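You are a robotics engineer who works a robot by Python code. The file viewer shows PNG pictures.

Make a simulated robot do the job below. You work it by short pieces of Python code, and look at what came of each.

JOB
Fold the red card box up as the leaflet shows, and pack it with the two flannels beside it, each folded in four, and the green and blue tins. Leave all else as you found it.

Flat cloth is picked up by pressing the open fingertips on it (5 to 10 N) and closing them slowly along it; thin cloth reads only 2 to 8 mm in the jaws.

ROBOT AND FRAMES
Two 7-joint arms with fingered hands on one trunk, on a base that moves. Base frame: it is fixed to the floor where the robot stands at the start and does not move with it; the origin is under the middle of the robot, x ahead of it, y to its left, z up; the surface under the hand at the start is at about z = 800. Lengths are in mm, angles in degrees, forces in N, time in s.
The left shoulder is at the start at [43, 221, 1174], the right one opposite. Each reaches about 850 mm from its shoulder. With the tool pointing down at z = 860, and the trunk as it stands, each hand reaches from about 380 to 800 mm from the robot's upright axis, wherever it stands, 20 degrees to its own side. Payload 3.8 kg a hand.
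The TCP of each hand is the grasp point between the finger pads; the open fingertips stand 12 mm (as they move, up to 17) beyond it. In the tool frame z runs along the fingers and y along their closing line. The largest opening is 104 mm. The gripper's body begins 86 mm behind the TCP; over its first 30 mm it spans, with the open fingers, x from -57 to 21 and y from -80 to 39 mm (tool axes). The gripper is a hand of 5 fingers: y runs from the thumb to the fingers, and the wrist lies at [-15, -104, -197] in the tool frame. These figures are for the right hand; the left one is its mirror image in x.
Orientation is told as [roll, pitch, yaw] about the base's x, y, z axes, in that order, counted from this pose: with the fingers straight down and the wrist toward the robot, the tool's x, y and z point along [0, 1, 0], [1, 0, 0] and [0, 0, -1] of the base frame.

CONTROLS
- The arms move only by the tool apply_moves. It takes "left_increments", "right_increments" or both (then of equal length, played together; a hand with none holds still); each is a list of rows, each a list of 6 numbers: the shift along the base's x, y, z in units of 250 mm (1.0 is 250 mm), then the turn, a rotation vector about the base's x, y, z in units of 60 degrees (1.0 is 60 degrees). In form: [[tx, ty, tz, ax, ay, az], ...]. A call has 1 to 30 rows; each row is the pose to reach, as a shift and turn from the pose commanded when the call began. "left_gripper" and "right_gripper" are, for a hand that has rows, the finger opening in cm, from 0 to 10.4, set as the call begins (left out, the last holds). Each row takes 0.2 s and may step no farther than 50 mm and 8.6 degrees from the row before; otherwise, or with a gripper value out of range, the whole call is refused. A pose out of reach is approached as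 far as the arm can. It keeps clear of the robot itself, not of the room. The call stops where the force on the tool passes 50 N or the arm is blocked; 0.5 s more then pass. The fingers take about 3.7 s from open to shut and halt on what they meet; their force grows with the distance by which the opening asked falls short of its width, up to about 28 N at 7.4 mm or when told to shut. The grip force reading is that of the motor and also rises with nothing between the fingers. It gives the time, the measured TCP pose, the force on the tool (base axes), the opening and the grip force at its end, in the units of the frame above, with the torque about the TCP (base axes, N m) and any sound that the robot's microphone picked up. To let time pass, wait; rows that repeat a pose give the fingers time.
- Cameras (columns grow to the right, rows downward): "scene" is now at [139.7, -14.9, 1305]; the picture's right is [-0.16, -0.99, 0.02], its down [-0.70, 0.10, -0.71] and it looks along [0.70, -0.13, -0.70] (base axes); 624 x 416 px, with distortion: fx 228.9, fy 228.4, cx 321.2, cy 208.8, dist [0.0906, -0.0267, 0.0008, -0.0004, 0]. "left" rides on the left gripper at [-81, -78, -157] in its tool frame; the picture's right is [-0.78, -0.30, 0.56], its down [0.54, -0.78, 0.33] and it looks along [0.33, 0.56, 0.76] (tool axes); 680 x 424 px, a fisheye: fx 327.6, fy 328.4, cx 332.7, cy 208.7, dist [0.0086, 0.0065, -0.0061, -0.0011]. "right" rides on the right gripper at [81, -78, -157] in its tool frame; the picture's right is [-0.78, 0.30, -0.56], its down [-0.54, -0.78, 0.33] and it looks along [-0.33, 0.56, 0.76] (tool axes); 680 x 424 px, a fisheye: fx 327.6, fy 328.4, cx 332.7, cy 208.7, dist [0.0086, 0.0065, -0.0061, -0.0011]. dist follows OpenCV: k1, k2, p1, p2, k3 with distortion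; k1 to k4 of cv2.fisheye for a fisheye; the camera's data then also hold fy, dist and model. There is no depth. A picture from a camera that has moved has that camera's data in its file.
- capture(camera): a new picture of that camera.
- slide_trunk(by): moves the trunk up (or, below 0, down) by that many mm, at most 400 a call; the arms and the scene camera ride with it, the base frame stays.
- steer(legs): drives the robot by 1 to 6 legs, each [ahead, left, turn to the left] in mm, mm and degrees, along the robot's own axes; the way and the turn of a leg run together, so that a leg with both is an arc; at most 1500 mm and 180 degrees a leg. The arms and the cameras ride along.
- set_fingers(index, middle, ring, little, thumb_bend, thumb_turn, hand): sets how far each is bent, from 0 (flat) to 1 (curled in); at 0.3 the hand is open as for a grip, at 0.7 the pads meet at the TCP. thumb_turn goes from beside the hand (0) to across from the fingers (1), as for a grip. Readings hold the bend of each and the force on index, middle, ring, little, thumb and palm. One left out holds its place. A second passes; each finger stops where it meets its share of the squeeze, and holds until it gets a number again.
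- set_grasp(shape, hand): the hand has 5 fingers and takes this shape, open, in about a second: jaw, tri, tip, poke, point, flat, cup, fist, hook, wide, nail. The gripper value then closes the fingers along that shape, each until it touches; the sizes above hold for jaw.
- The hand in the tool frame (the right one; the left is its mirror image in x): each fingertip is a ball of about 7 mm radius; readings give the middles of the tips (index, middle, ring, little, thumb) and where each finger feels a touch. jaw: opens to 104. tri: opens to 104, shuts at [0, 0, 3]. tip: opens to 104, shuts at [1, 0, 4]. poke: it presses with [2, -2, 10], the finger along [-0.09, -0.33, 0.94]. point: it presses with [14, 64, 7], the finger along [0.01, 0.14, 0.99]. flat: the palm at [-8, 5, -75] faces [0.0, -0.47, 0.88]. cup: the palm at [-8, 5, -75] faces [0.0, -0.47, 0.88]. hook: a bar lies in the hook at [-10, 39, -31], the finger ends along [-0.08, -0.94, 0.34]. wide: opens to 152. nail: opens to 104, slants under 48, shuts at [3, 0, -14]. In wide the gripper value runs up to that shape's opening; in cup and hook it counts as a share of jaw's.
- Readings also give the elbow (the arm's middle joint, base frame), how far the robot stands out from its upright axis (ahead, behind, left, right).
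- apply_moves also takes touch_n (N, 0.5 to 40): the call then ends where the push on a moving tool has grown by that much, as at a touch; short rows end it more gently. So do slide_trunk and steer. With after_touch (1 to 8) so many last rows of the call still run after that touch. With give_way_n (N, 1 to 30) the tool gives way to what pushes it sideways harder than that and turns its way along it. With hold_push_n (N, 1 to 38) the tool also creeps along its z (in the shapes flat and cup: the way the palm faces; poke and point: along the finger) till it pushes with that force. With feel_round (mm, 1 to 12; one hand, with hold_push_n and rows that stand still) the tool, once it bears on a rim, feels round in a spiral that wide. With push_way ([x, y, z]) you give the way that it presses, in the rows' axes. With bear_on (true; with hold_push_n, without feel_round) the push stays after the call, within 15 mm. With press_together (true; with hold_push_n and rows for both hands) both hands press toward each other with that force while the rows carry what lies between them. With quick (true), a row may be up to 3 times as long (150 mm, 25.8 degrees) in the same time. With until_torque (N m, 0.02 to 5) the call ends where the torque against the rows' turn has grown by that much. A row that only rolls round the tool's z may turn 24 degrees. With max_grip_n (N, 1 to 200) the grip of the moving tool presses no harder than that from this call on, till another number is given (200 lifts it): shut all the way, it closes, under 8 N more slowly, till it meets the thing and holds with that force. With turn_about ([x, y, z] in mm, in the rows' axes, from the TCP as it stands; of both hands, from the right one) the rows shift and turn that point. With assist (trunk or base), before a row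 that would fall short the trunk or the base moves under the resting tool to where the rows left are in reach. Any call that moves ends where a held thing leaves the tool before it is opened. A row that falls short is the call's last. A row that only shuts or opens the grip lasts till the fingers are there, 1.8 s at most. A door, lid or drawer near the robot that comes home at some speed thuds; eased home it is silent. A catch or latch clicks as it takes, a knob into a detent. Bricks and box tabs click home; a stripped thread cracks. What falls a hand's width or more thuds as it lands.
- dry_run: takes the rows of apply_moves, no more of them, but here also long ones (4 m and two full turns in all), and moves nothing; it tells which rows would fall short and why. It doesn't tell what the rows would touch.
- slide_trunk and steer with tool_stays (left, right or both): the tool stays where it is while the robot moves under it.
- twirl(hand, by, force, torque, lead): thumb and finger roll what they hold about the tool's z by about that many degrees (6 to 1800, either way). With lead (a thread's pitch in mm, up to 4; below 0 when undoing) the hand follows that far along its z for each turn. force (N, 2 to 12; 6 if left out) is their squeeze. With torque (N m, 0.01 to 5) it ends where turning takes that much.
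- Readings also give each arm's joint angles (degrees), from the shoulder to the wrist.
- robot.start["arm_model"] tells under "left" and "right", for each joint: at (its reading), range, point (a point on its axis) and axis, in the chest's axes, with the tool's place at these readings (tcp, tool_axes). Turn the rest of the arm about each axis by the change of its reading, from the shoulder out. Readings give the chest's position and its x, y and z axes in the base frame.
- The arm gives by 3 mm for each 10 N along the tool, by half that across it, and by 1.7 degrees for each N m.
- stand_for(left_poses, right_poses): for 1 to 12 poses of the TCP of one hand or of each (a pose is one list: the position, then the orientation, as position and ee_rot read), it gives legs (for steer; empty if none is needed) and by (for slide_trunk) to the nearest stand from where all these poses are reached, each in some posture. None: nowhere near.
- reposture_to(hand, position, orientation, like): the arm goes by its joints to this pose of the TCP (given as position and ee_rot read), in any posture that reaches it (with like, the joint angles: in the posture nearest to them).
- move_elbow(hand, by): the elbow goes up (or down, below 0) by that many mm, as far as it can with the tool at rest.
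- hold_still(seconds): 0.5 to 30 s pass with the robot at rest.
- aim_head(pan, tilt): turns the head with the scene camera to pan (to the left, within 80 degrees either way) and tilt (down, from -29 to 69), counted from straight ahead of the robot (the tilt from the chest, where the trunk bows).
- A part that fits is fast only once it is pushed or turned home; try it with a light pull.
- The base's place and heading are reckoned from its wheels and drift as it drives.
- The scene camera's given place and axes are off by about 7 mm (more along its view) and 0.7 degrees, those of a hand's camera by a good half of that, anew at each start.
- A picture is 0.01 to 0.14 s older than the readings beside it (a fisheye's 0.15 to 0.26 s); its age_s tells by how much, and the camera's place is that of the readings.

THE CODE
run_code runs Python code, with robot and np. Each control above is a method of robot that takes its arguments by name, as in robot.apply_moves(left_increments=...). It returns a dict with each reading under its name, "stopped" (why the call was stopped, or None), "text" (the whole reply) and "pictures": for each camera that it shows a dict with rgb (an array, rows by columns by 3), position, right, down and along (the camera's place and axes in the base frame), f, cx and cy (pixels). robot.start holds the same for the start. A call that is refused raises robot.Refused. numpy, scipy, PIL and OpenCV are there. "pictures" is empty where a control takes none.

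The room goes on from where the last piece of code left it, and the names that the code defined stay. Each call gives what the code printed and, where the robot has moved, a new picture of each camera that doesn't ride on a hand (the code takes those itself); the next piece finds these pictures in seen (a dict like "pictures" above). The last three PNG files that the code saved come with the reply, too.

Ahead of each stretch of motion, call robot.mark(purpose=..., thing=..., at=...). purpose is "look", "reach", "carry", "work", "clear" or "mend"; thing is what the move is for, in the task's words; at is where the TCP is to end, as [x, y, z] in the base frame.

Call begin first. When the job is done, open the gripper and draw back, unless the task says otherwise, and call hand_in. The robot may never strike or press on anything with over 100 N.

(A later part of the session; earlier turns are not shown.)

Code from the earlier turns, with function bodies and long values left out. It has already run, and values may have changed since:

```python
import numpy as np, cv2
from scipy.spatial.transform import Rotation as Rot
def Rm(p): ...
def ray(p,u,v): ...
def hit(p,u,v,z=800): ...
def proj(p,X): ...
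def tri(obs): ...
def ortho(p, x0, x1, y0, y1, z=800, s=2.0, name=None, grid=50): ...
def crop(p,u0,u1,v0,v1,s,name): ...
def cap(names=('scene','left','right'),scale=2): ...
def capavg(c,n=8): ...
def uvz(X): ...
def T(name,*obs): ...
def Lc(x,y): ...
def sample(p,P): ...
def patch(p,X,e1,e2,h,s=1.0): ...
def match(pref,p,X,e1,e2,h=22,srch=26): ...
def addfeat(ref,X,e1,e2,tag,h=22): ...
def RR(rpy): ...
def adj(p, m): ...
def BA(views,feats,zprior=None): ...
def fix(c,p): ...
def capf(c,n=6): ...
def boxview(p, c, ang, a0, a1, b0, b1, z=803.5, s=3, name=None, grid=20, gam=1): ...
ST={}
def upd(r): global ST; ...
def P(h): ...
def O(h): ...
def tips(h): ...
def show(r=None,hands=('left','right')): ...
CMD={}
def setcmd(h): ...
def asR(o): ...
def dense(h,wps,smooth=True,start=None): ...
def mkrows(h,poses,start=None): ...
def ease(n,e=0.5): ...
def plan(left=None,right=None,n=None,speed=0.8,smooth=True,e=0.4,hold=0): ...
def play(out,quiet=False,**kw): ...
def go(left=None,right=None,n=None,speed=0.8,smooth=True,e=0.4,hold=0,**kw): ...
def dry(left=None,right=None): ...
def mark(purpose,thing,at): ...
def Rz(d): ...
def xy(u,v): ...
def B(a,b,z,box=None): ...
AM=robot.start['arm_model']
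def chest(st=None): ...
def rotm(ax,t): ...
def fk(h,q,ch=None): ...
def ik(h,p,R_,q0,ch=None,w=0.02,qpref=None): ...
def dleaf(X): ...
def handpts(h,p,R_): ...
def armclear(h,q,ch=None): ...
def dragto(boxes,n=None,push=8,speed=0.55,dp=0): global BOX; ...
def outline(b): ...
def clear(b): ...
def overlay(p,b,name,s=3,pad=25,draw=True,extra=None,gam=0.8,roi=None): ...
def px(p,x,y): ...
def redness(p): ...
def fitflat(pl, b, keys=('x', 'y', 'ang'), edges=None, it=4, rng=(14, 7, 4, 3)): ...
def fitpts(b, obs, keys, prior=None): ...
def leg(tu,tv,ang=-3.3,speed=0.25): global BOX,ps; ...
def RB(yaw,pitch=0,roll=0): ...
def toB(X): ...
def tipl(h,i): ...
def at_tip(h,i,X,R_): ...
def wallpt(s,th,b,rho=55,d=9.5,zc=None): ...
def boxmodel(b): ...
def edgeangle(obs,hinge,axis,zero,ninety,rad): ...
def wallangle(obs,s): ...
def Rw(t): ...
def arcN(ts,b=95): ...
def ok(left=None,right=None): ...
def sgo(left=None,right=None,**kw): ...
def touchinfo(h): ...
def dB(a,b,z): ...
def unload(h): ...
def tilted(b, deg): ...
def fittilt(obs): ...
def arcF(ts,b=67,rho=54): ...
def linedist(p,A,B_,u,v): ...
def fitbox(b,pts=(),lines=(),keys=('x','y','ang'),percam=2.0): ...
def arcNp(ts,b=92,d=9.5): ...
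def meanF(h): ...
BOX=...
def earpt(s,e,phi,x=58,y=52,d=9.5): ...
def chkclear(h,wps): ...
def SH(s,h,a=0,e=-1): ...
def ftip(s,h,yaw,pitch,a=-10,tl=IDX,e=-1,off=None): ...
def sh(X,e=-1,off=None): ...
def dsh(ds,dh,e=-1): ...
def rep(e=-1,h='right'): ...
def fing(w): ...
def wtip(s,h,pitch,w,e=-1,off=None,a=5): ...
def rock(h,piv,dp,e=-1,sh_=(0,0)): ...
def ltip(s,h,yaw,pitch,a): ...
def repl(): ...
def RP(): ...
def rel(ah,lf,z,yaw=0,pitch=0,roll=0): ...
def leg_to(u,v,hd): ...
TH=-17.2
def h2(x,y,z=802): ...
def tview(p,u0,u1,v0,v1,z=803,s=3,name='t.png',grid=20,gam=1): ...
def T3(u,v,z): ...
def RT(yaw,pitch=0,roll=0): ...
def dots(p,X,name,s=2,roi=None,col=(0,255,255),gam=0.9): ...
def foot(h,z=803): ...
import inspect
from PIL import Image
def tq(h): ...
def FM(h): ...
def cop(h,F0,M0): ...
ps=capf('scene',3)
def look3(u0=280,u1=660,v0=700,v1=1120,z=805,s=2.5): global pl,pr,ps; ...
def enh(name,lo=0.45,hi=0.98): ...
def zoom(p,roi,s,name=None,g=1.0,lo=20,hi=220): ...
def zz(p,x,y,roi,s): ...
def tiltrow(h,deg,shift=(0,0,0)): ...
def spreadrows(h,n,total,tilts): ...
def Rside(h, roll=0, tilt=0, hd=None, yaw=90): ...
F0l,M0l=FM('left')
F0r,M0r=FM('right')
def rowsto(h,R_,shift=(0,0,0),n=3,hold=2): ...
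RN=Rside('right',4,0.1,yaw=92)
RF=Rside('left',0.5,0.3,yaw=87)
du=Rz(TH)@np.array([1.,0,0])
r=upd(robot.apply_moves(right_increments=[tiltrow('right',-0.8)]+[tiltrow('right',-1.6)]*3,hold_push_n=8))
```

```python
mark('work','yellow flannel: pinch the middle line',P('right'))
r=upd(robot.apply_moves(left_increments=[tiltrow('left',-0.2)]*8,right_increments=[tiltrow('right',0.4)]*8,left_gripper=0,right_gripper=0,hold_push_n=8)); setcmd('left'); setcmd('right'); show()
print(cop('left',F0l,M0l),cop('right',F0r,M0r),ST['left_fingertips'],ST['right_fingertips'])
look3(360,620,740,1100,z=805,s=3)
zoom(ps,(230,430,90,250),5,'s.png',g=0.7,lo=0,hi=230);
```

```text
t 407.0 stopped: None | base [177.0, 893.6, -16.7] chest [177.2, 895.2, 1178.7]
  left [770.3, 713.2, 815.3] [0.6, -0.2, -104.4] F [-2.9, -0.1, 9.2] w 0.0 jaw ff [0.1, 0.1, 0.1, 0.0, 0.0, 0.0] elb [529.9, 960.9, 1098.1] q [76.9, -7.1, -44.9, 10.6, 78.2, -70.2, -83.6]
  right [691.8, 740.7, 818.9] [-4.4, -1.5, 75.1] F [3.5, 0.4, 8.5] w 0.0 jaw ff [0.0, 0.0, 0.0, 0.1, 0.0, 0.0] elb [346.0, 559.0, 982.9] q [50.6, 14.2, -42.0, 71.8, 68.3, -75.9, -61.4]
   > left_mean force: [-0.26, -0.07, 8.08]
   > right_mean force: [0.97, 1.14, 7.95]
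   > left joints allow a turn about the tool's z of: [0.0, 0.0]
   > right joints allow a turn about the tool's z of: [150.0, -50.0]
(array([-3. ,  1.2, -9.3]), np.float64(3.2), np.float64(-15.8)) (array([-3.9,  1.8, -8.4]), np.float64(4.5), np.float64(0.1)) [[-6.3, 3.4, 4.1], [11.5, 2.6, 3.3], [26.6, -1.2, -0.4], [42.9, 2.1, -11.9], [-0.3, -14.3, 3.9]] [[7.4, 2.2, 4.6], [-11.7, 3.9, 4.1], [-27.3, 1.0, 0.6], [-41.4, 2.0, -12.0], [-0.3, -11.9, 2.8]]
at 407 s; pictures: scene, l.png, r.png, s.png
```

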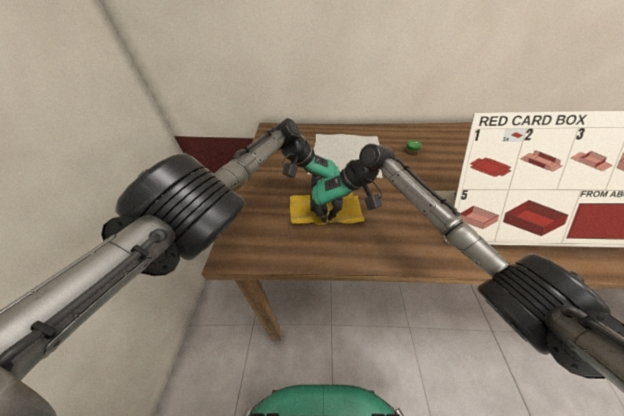

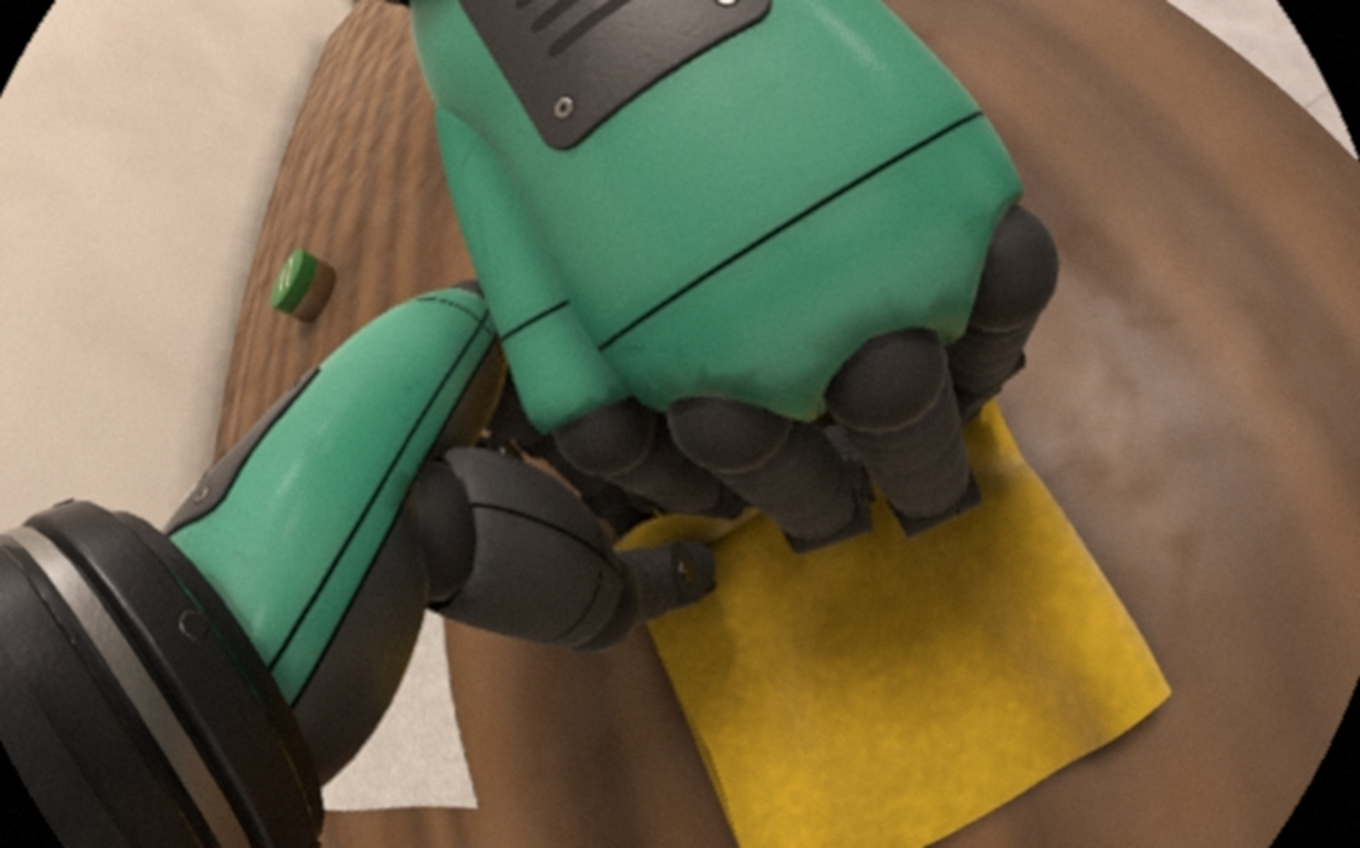

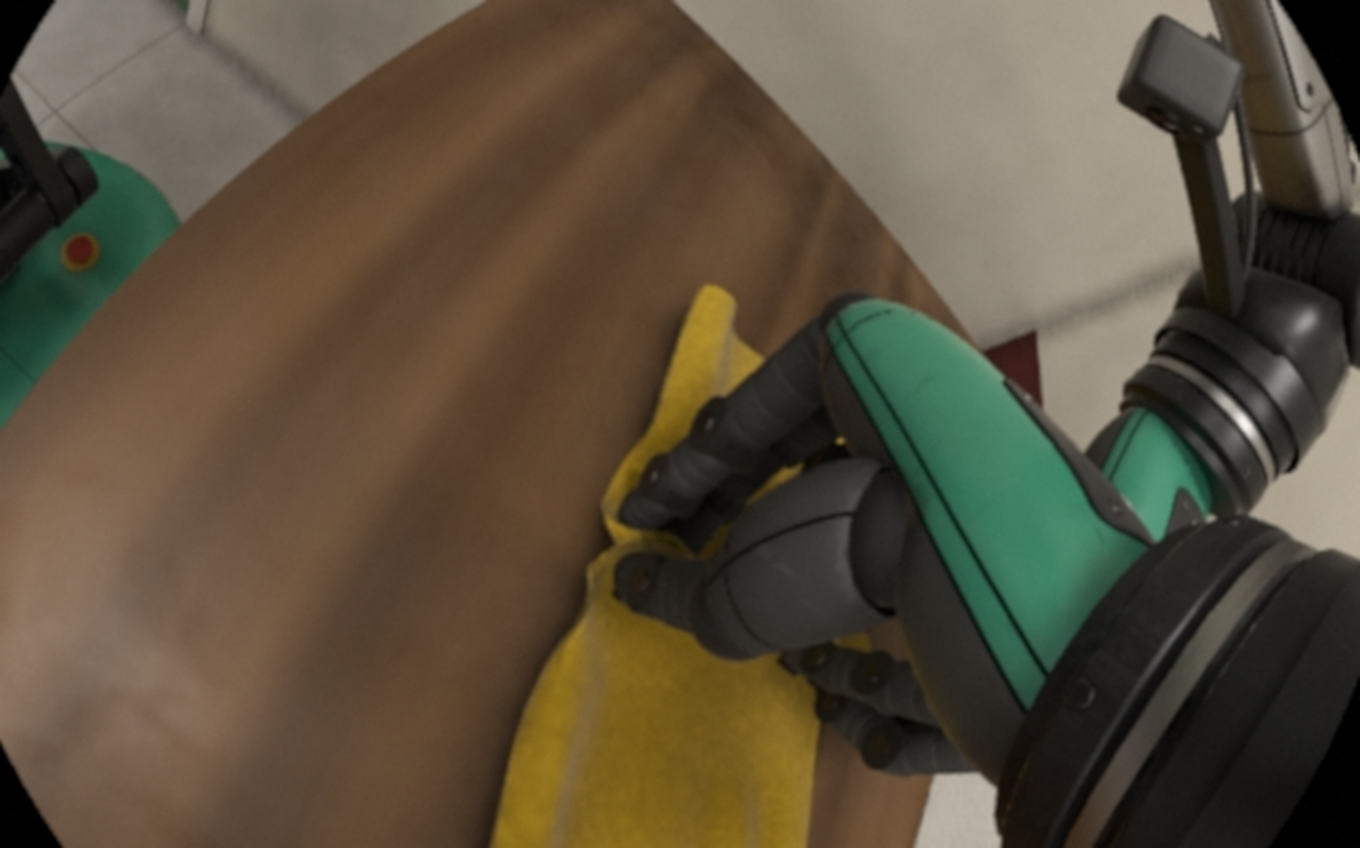

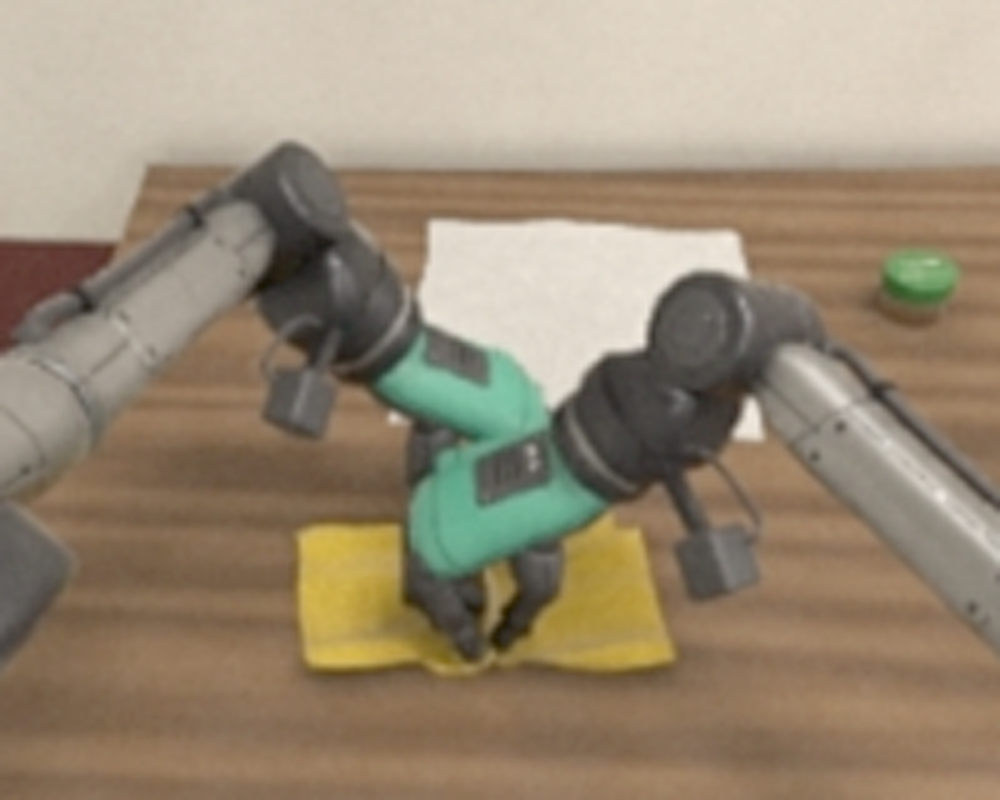

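```python
print(ST['left_grasp_force'],ST['right_grasp_force'])
unload('left');unload('right')
RF=Rside('left',2,0,yaw=85); RN=Rside('right',6,0,yaw=91)
pL,pR=uvz(P('left')),uvz(P('right')); print(pL,pR)
wl=[(T3(pL[0]-1,pL[1],828),O('left')),(T3(519,907,880),RF),(T3(510,907,962),RF)]
wr=[(T3(pR[0]+1,pR[1],831),O('right')),(T3(436,915,883),RN),(T3(427,915,965),RN)]
mark('work','yellow flannel: second fold, lift by the middle line',wr[-1][0])
assert ok(wl,wr)
o=plan(wl,wr,n=12); o={h:[(CMD[h][0],CMD[h][1])]*2+v for h,v in o.items()}
r=play(o)
print(ST['left_grasp_force'],ST['right_grasp_force'],ST['left_fingertips'],ST['right_fingertips'])
look3(360,620,740,1100,z=805,s=3)
zoom(ps,(230,430,70,250),5,'s.png',g=0.7,lo=0,hi=230);
```

```text
14.9 28.1
[525.  909.1 815.3] [441.8 912.1 818.9]
t 410.5 stopped: None | base [177.0, 893.6, -16.7] chest [179.4, 894.7, 1177.8]
  left [755.8, 717.4, 960.4] [1.9, 0.0, -102.0] F [-0.7, 0.3, 0.0] w 0.0 jaw ff [0.0, 0.0, 0.0, 0.0, 0.0, 0.0] elb [557.1, 1044.1, 1087.9] q [75.5, 10.3, -48.7, 55.7, 78.8, -81.3, -52.1]
  right [678.7, 746.6, 962.9] [-5.6, 0.2, 73.5] F [1.2, -0.3, -0.6] w 0.0 jaw ff [0.0, 0.0, 0.1, 0.0, 0.1, 0.1] elb [367.2, 541.9, 1020.0] q [59.4, 16.1, -38.6, 86.8, 69.3, -89.3, -44.2]
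   > left joints allow a turn about the tool's z of: [20.0, -80.0]
   > right joints allow a turn about the tool's z of: [120.0, -80.0]
28.4 28.1 [[-6.8, 4.9, 5.9], [8.4, 4.3, 3.5], [26.6, -1.2, -0.4], [42.9, 2.1, -11.9], [-1.7, -10.2, 2.9]] [[7.4, 2.2, 4.6], [-7.3, 4.3, 3.5], [-27.3, 1.0, 0.6], [-41.4, 2.0, -12.0], [1.3, -10.0, 2.9]]
at 411 s; pictures: scene, l.png, r.png, s.png
```

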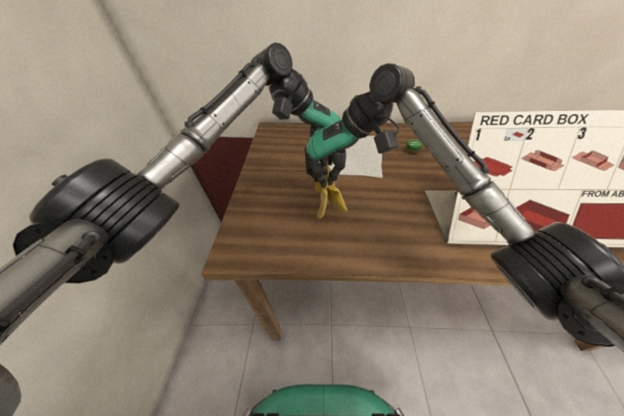

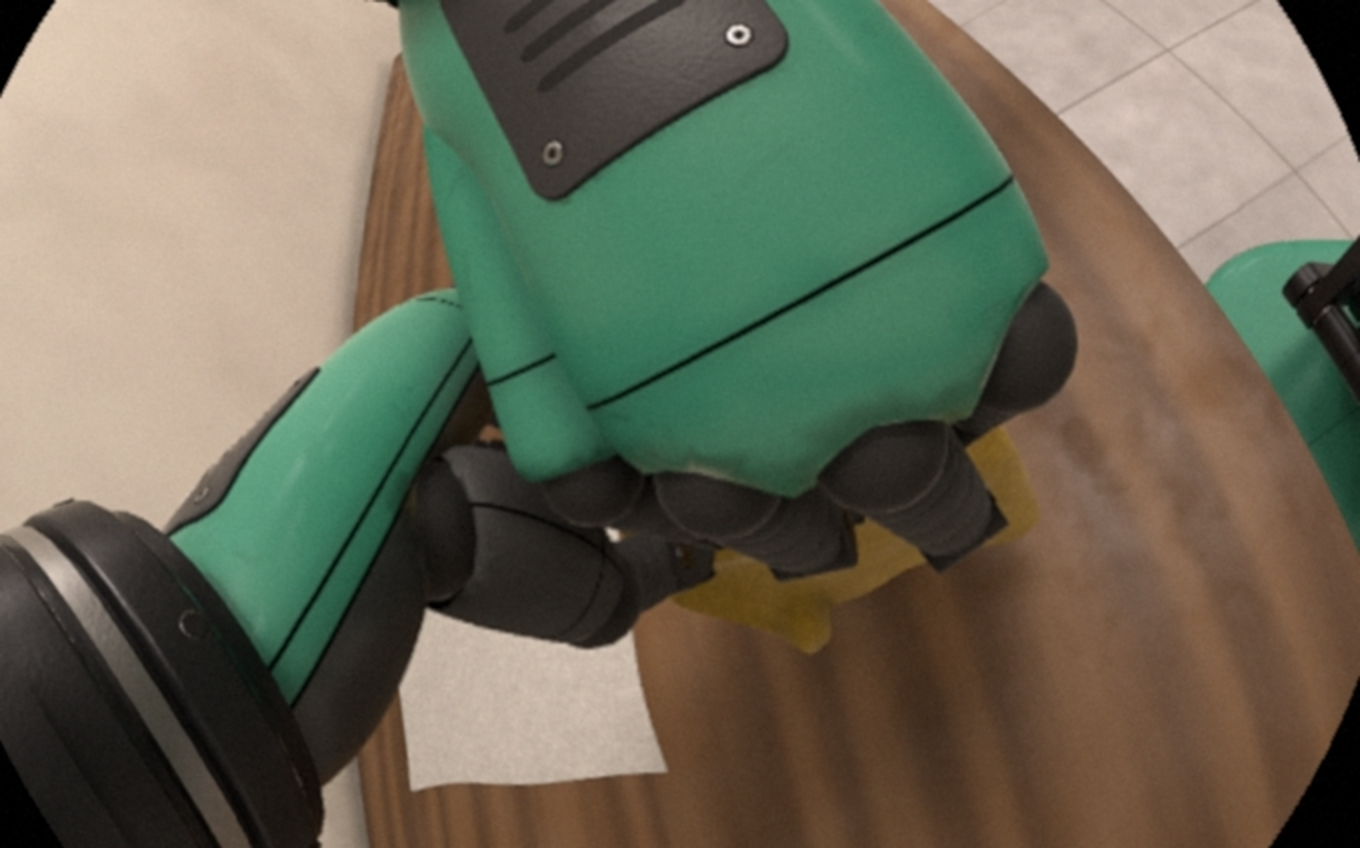

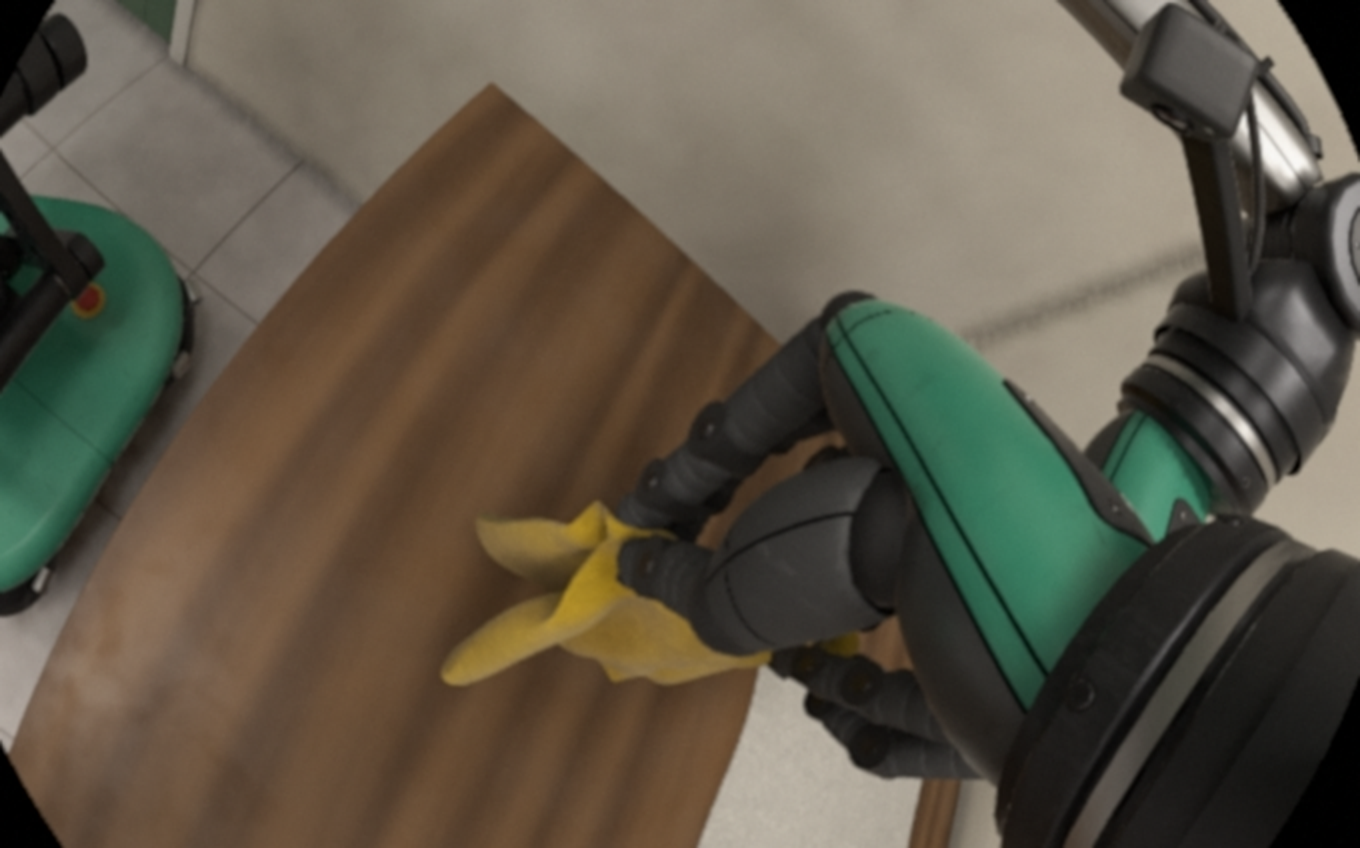

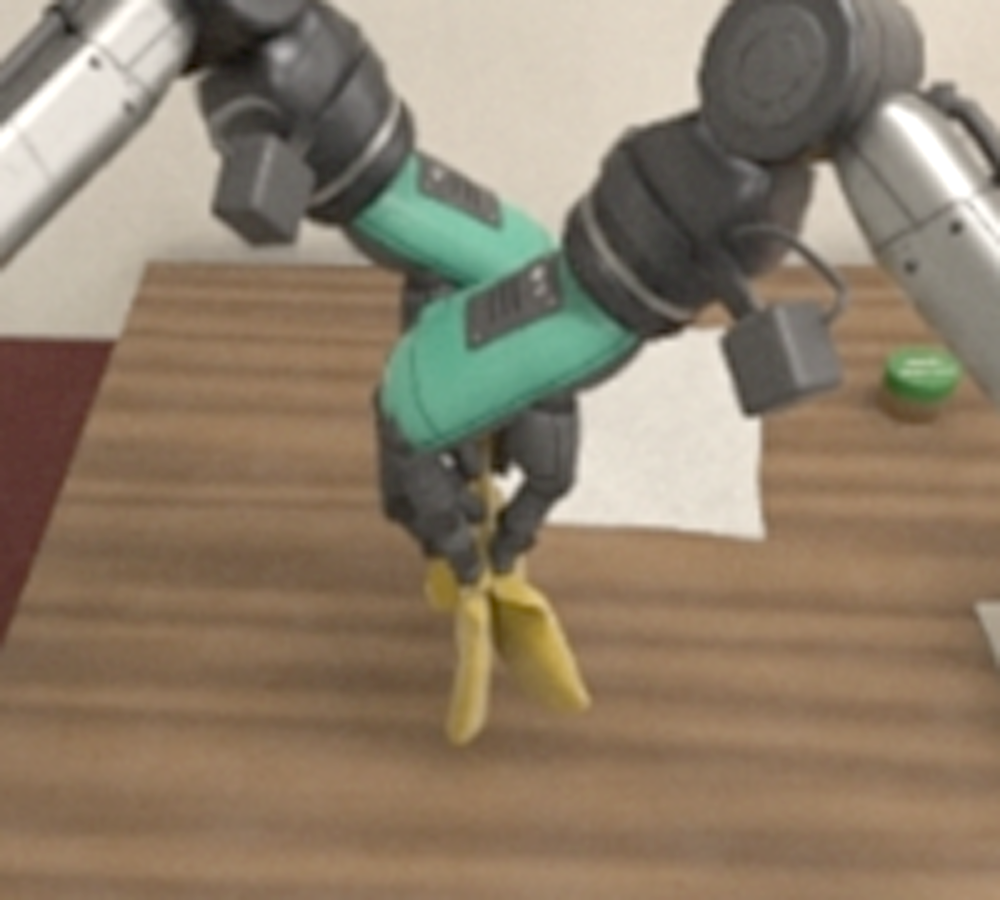

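```python
wl=[(T3(470,907,1005),Rside('left',2,0,yaw=85)),(T3(405,907,1030),Rside('left',4,0,yaw=85))]
wr=[(T3(387,915,1008),Rside('right',7,0,yaw=91)),(T3(322,915,1033),Rside('right',9,0,yaw=91))]
dry(left=wl,right=wr); chkclear('right',wr)
print(AM['right']['range'])
print(uvz([-165,-290,0]),BOX)
print(leg_to(*uvz([-165,-290,0])[:2],-4.0))
```

```text
dry: every row is in reach
left fingertips at the last pose, as now bent (base frame): [[648.0, 745.0, 1023.0], [664.0, 742.0, 1025.0], [682.0, 743.0, 1030.0], [697.0, 738.0, 1043.0], [656.0, 758.0, 1025.0]]
right fingertips at the last pose, as now bent (base frame): [[573.0, 781.0, 1026.0], [587.0, 779.0, 1028.0], [604.0, 771.0, 1034.0], [617.0, 768.0, 1049.0], [575.0, 768.0, 1028.0]]
leaflet clearance [(233, 206), (286, 210)]
[[-66.0, 170.0], [-23.0, 147.0], [-147.0, 147.0], [2.0, 144.0], [-164.0, 164.0], [-115.0, 115.0], [-172.0, 172.0]]
[ -71.9 -325.8    0. ] {'c': array([ 324.14, -296.68]), 'ang': np.float64(1.8400524091510935), 'N': 89, 'F': 89, 'NL': 90, 'FL': 90, 'NR': 90, 'FR': 90, 'R': 90, 'IR': 180, 'L': 90, 'IL': 180}
[-124.07404127063701, -1228.2716052585918, 12.7]
at 412 s; pictures: scene
```

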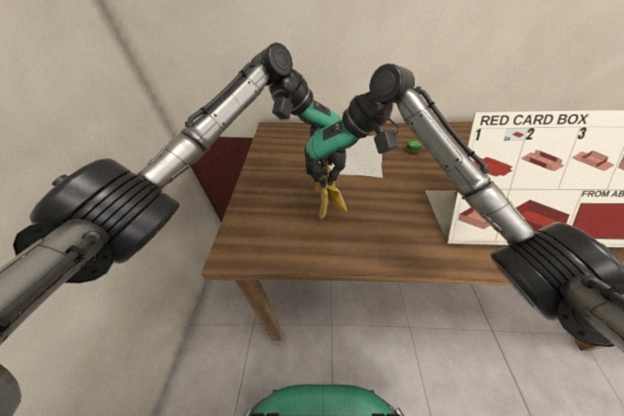

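```python
mark('carry','yellow flannel, folded in four, to the box',[290,-300,1030])
wl=[(T3(470,907,1005),Rside('left',2,0,yaw=85)),(T3(400,907,1030),Rside('left',4,0,yaw=85))]
wr=[(T3(387,915,1008),Rside('right',7,0,yaw=91)),(T3(317,915,1033),Rside('right',9,0,yaw=91))]
r=sgo(left=wl,right=wr,n=8,quiet=True)
ps=capf('scene',2); zoom(ps,(230,430,100,300),4,'a.png',g=0.7,lo=0,hi=230)
print(ST['left_contact_force'],ST['right_contact_force'],ST['left_grasp_force'],ST['right_grasp_force'],r['stopped'])
assert not r['stopped']
r=upd(robot.steer(legs=[leg_to(-75,-320,-4.0)])); setcmd('left'); setcmd('right'); show()
ps=capf('scene',4); pl=capf('left',2); pr=capf('right',2)
Image.fromarray(ps['rgb']).resize((1248,832),Image.LANCZOS).save('s.png')
Image.fromarray(pr['rgb']).resize((1360,848),Image.LANCZOS).save('r.png')
```

```text
[-2.3, 0.7, 0.4] [3.0, -0.7, -0.6] 27.6 27.8 None
t 421.5 stopped: None | base [-169.3, -278.1, -5.6] chest [-169.1, -280.9, 1178.3]
  left [320.7, -331.9, 1028.7] [3.6, -0.1, -90.8] F [-2.4, 0.3, 0.3] w 0.0 jaw ff [0.1, 0.1, 0.0, 0.0, 0.1, 0.0] elb [156.1, 6.9, 1068.9] q [69.9, 23.7, -46.6, 94.4, 80.0, -86.8, -28.4]
  right [239.7, -318.7, 1030.4] [-8.4, 0.4, 84.6] F [3.2, -0.1, -0.8] w 0.0 jaw ff [0.0, 0.1, 0.1, 0.0, 0.0, 0.1] elb [66.0, -617.0, 1011.1] q [55.9, 21.4, -35.9, 115.8, 71.1, -97.2, -24.7]
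at 422 s; pictures: scene, a.png, s.png, r.png
```

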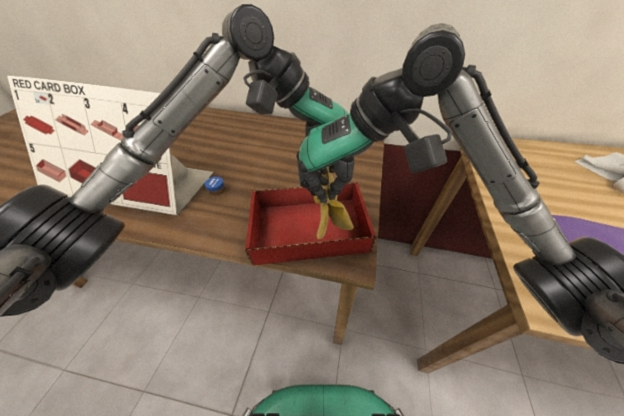

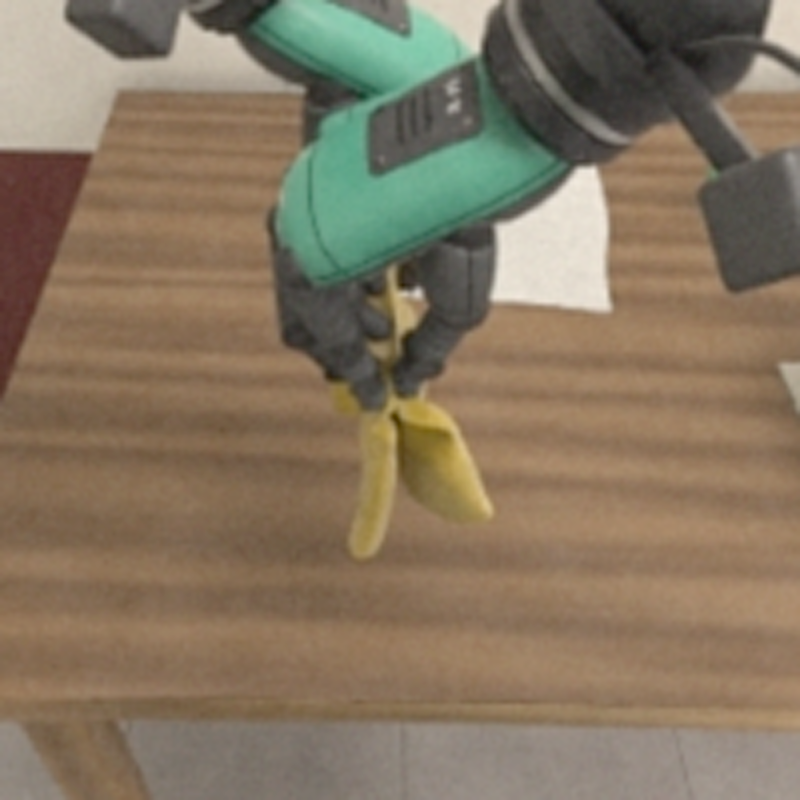

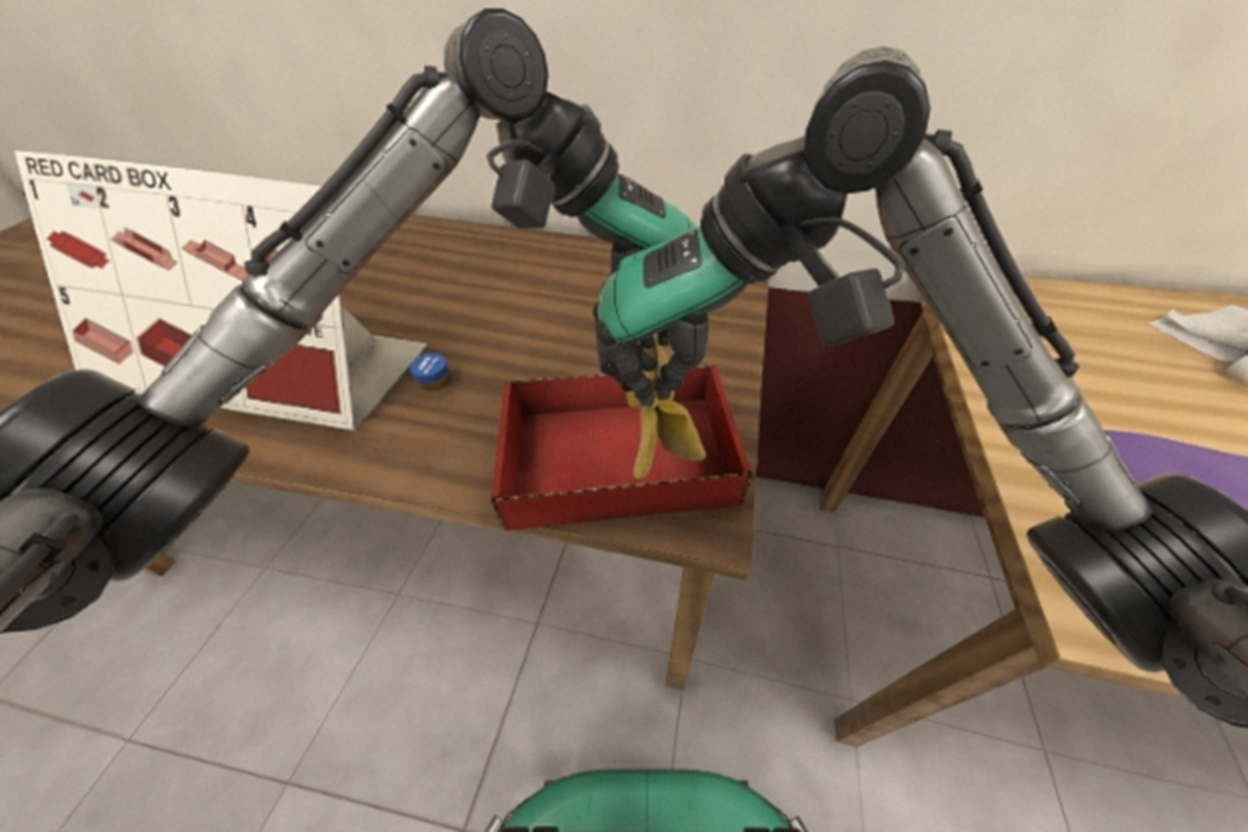

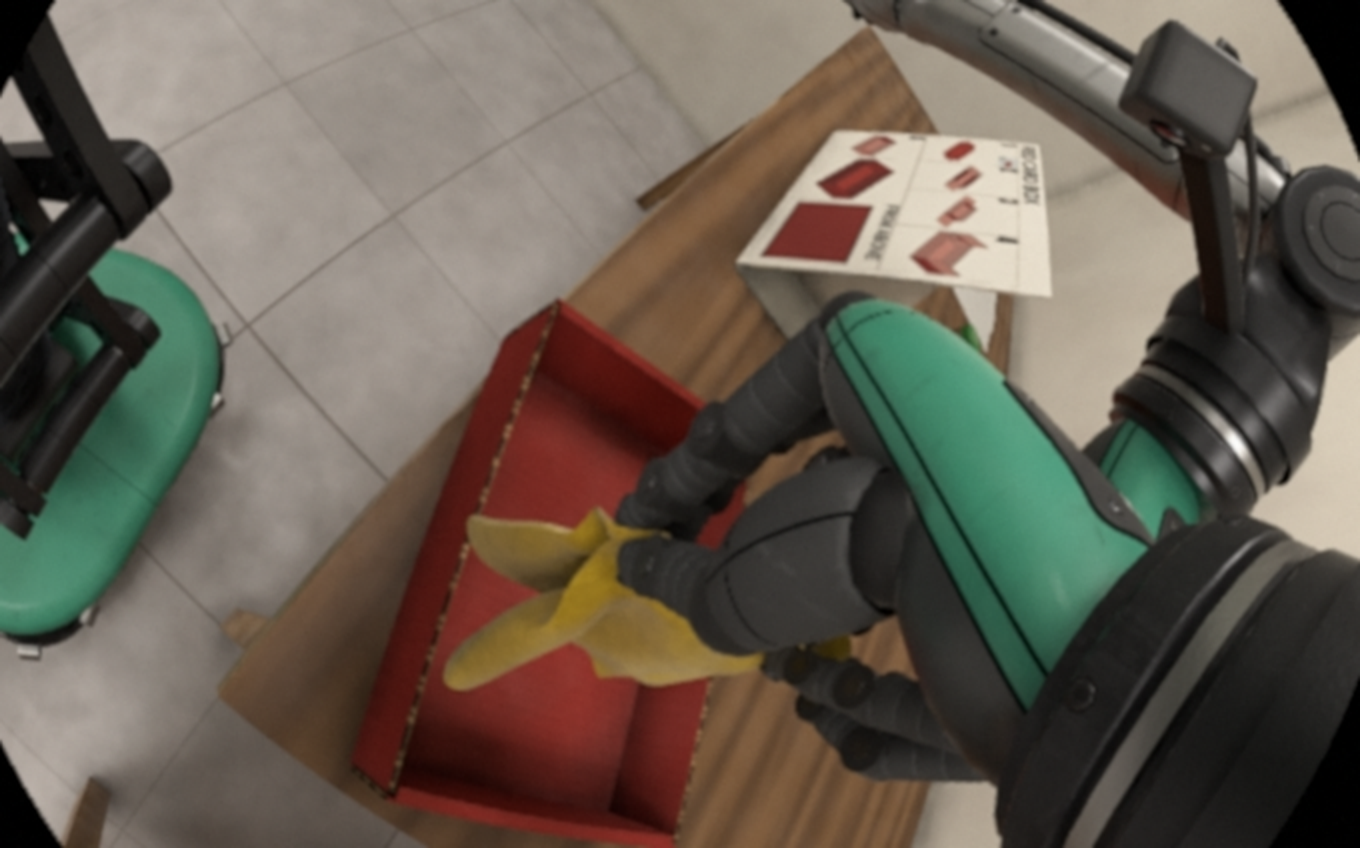

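```python
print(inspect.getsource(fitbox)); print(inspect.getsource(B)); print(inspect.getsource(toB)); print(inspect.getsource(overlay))
overlay(ps,BOX,'s.png',7,(230,390,170,280))
overlay(pr,BOX,'r.png',3,(150,400,120,424))
```

```text
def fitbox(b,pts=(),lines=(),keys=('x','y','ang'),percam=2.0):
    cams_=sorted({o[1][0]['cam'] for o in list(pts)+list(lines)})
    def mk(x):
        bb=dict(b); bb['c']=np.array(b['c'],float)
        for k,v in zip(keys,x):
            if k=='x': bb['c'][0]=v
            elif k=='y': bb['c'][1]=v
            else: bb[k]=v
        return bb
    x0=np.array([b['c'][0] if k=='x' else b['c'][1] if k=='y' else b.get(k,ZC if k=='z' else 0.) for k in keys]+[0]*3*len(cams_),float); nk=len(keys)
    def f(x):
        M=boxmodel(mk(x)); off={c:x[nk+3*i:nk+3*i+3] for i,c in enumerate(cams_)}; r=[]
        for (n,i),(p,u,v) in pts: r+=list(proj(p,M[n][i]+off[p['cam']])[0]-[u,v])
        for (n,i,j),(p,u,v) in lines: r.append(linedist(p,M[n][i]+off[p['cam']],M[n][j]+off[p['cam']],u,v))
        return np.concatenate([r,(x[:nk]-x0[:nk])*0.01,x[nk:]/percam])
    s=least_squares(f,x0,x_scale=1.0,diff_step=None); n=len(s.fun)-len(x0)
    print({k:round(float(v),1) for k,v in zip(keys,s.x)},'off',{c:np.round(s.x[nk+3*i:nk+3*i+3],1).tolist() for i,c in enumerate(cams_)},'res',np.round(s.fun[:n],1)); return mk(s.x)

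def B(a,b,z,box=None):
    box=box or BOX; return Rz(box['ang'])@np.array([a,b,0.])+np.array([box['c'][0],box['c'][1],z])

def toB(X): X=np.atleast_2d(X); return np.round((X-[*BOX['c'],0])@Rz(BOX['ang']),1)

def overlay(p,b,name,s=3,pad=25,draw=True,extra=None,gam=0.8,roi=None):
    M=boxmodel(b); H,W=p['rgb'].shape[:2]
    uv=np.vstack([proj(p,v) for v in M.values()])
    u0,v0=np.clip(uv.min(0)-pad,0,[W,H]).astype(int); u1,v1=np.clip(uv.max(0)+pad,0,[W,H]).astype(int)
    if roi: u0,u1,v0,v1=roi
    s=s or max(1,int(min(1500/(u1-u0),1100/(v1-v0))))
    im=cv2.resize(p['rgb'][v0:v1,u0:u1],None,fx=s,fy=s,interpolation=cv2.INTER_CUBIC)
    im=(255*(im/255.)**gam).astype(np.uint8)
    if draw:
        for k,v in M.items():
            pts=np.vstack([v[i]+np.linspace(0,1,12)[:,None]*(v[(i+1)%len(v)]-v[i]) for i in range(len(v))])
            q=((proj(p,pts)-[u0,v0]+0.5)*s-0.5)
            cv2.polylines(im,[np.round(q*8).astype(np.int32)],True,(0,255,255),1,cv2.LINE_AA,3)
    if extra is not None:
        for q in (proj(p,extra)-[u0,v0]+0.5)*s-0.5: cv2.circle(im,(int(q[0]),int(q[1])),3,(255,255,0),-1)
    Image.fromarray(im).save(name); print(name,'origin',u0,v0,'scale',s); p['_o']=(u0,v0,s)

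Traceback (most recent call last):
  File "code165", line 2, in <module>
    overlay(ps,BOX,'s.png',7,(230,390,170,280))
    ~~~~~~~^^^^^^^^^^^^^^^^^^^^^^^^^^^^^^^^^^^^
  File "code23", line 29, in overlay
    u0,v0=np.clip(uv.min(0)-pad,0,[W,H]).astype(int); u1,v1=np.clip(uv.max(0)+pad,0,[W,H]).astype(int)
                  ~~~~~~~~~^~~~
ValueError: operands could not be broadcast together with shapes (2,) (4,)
at 422 s; pictures: none, as the robot has not moved
```

```python
overlay(ps,BOX,'s.png',8,roi=(230,390,170,280))
overlay(pr,BOX,'r.png',3,roi=(150,400,120,424))
M=boxmodel(BOX); print({k:toB(v).tolist() for k,v in M.items() if k in('N','F','IL','IR','L','R')})
```

```text
s.png origin 230 170 scale 8
r.png origin 150 120 scale 3
{'F': [[92.0, 141.0, 805.5], [93.2, 141.0, 873.5], [93.2, -141.0, 873.5], [92.0, -141.0, 805.5]], 'N': [[-92.0, 141.0, 805.5], [-93.2, 141.0, 873.5], [-93.2, -141.0, 873.5], [-92.0, -141.0, 805.5]], 'L': [[93.5, 144.0, 805.5], [93.5, 144.0, 873.5], [-93.5, 144.0, 873.5], [-93.5, 144.0, 805.5]], 'IL': [[89.0, 137.0, 873.5], [87.0, 137.0, 807.5], [-87.0, 137.0, 807.5], [-89.0, 137.0, 873.5]], 'R': [[93.5, -144.0, 805.5], [93.5, -144.0, 873.5], [-93.5, -144.0, 873.5], [-93.5, -144.0, 805.5]], 'IR': [[89.0, -137.0, 873.5], [87.0, -137.0, 807.5], [-87.0, -137.0, 807.5], [-89.0, -137.0, 873.5]]}
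at 422 s; pictures: s.png, r.png
```

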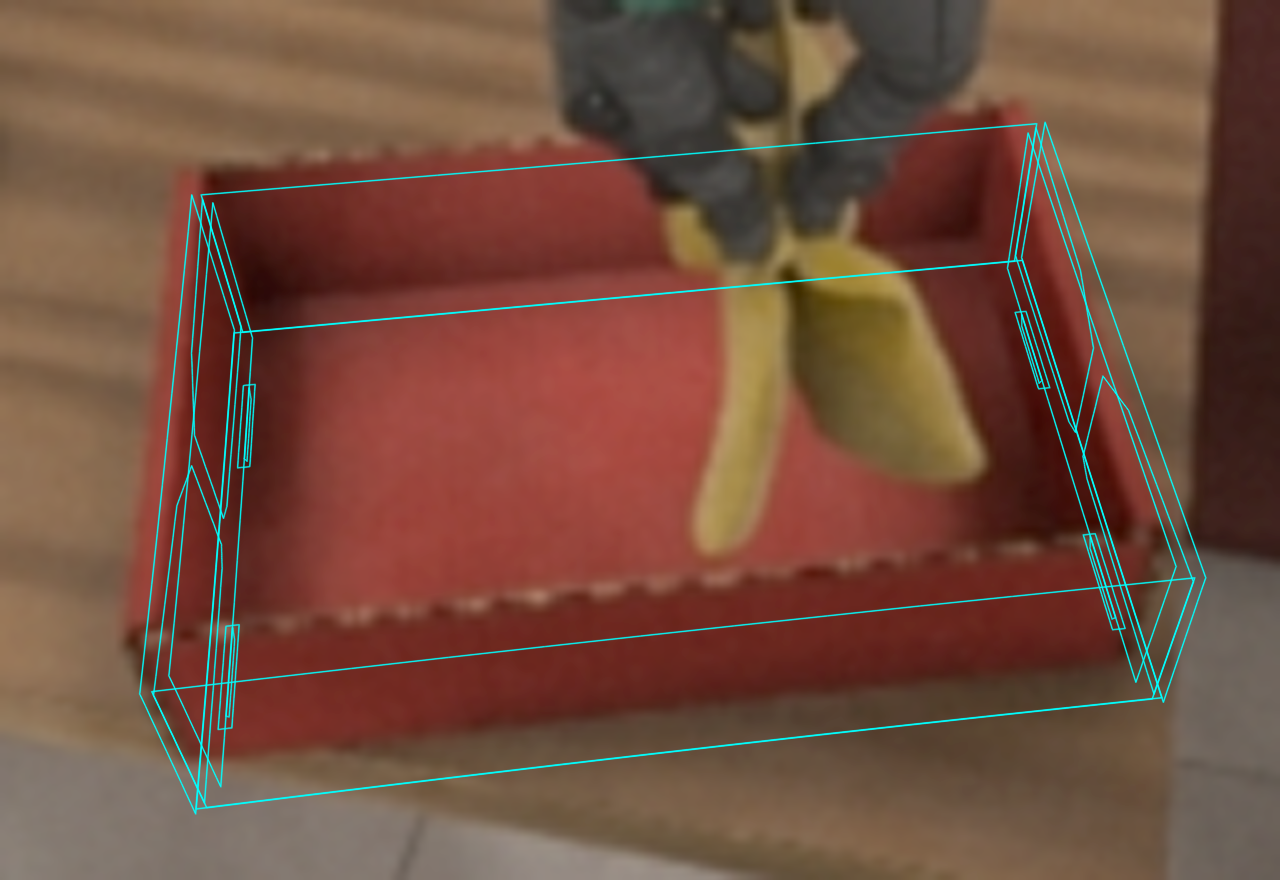

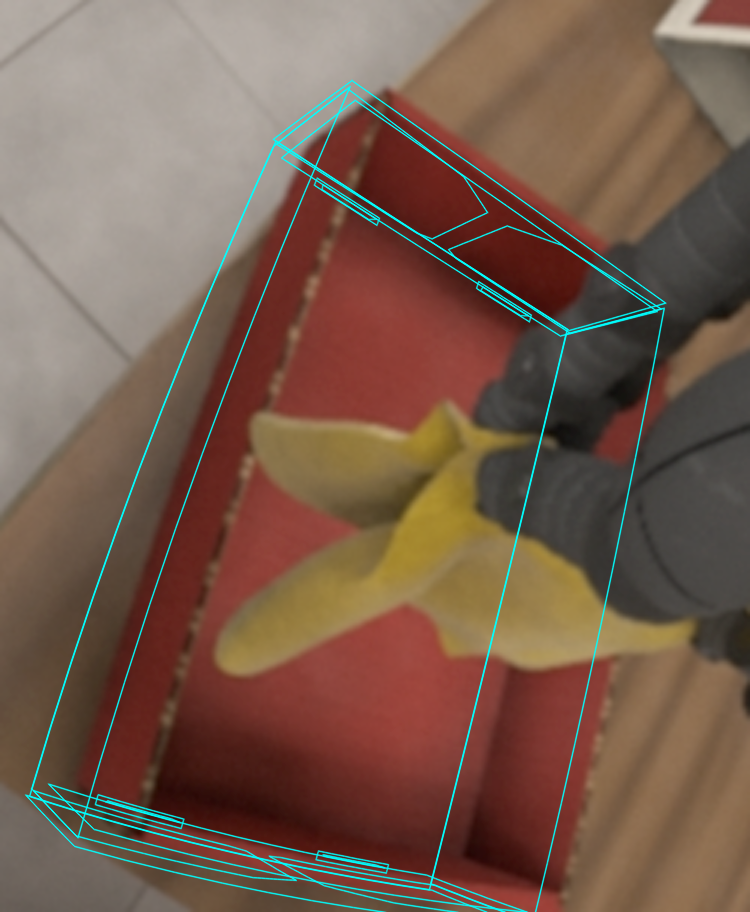

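```python
pts=[(('N',1),px(ps,143,640)),(('N',2),px(ps,1150,535)),(('F',1),px(ps,197,170)),(('F',2),px(ps,1008,102)),(('N',3),px(ps,1122,655)),
     (('N',1),px(pr,383,95)),(('N',2),px(pr,143,832)),(('F',2),px(pr,562,900)),(('IR',1),px(pr,465,857))]
BOX=fitbox(BOX,pts)
for nm,a_,b_ in (('left half near corner',(718,555),(252,422)),('right half near corner',(985,470),(220,660))):
    X,e=tri([px(ps,*a_),px(pr,*b_)]); print(nm,toB(X),e)
print(toB(P('left')),toB(P('right')))
for h in('left','right'): print(toB(tips(h)))
overlay(ps,BOX,'s.png',8,roi=(230,390,170,280))
overlay(pr,BOX,'r.png',3,roi=(150,400,120,424))
```

```text
{'x': 340.9, 'y': -289.1, 'ang': 2.5} off {'right': [0.5, 1.6, -2.0], 'scene': [-0.5, -1.6, -2.1]} res [-0.2  1.   1.1 -0.8 -1.6 -0.  -0.4 -1.  -0.2 -0.5  0.4  0.3 -1.2 -0.8  2.3  0.6 -1.   0.8]
left half near corner [[-113.8  -13.6  914. ]] [array([-0.2, -0.2]), array([-0.7,  0.2])]
right half near corner [[-109.5  -81.5  932.5]] [array([-0.4, -0.4]), array([-1.3,  0.5])]
[[ -22.1  -41.8 1028.7]] [[-102.5  -25.1 1030.4]]
[[ -28.8  -46.4 1022.4]
 [ -13.8  -46.6 1025.7]
 [   4.4  -42.2 1030.8]
 [  19.7  -46.4 1043.3]
 [ -23.   -31.6 1025.7]]
[[-108.7  -22.  1024.8]
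 [ -94.2  -21.9 1028. ]
 [ -75.5  -27.8 1033.8]
 [ -63.3  -28.4 1048.3]
 [-104.7  -34.9 1027.4]]
s.png origin 230 170 scale 8
r.png origin 150 120 scale 3
at 422 s; pictures: s.png, r.png
```

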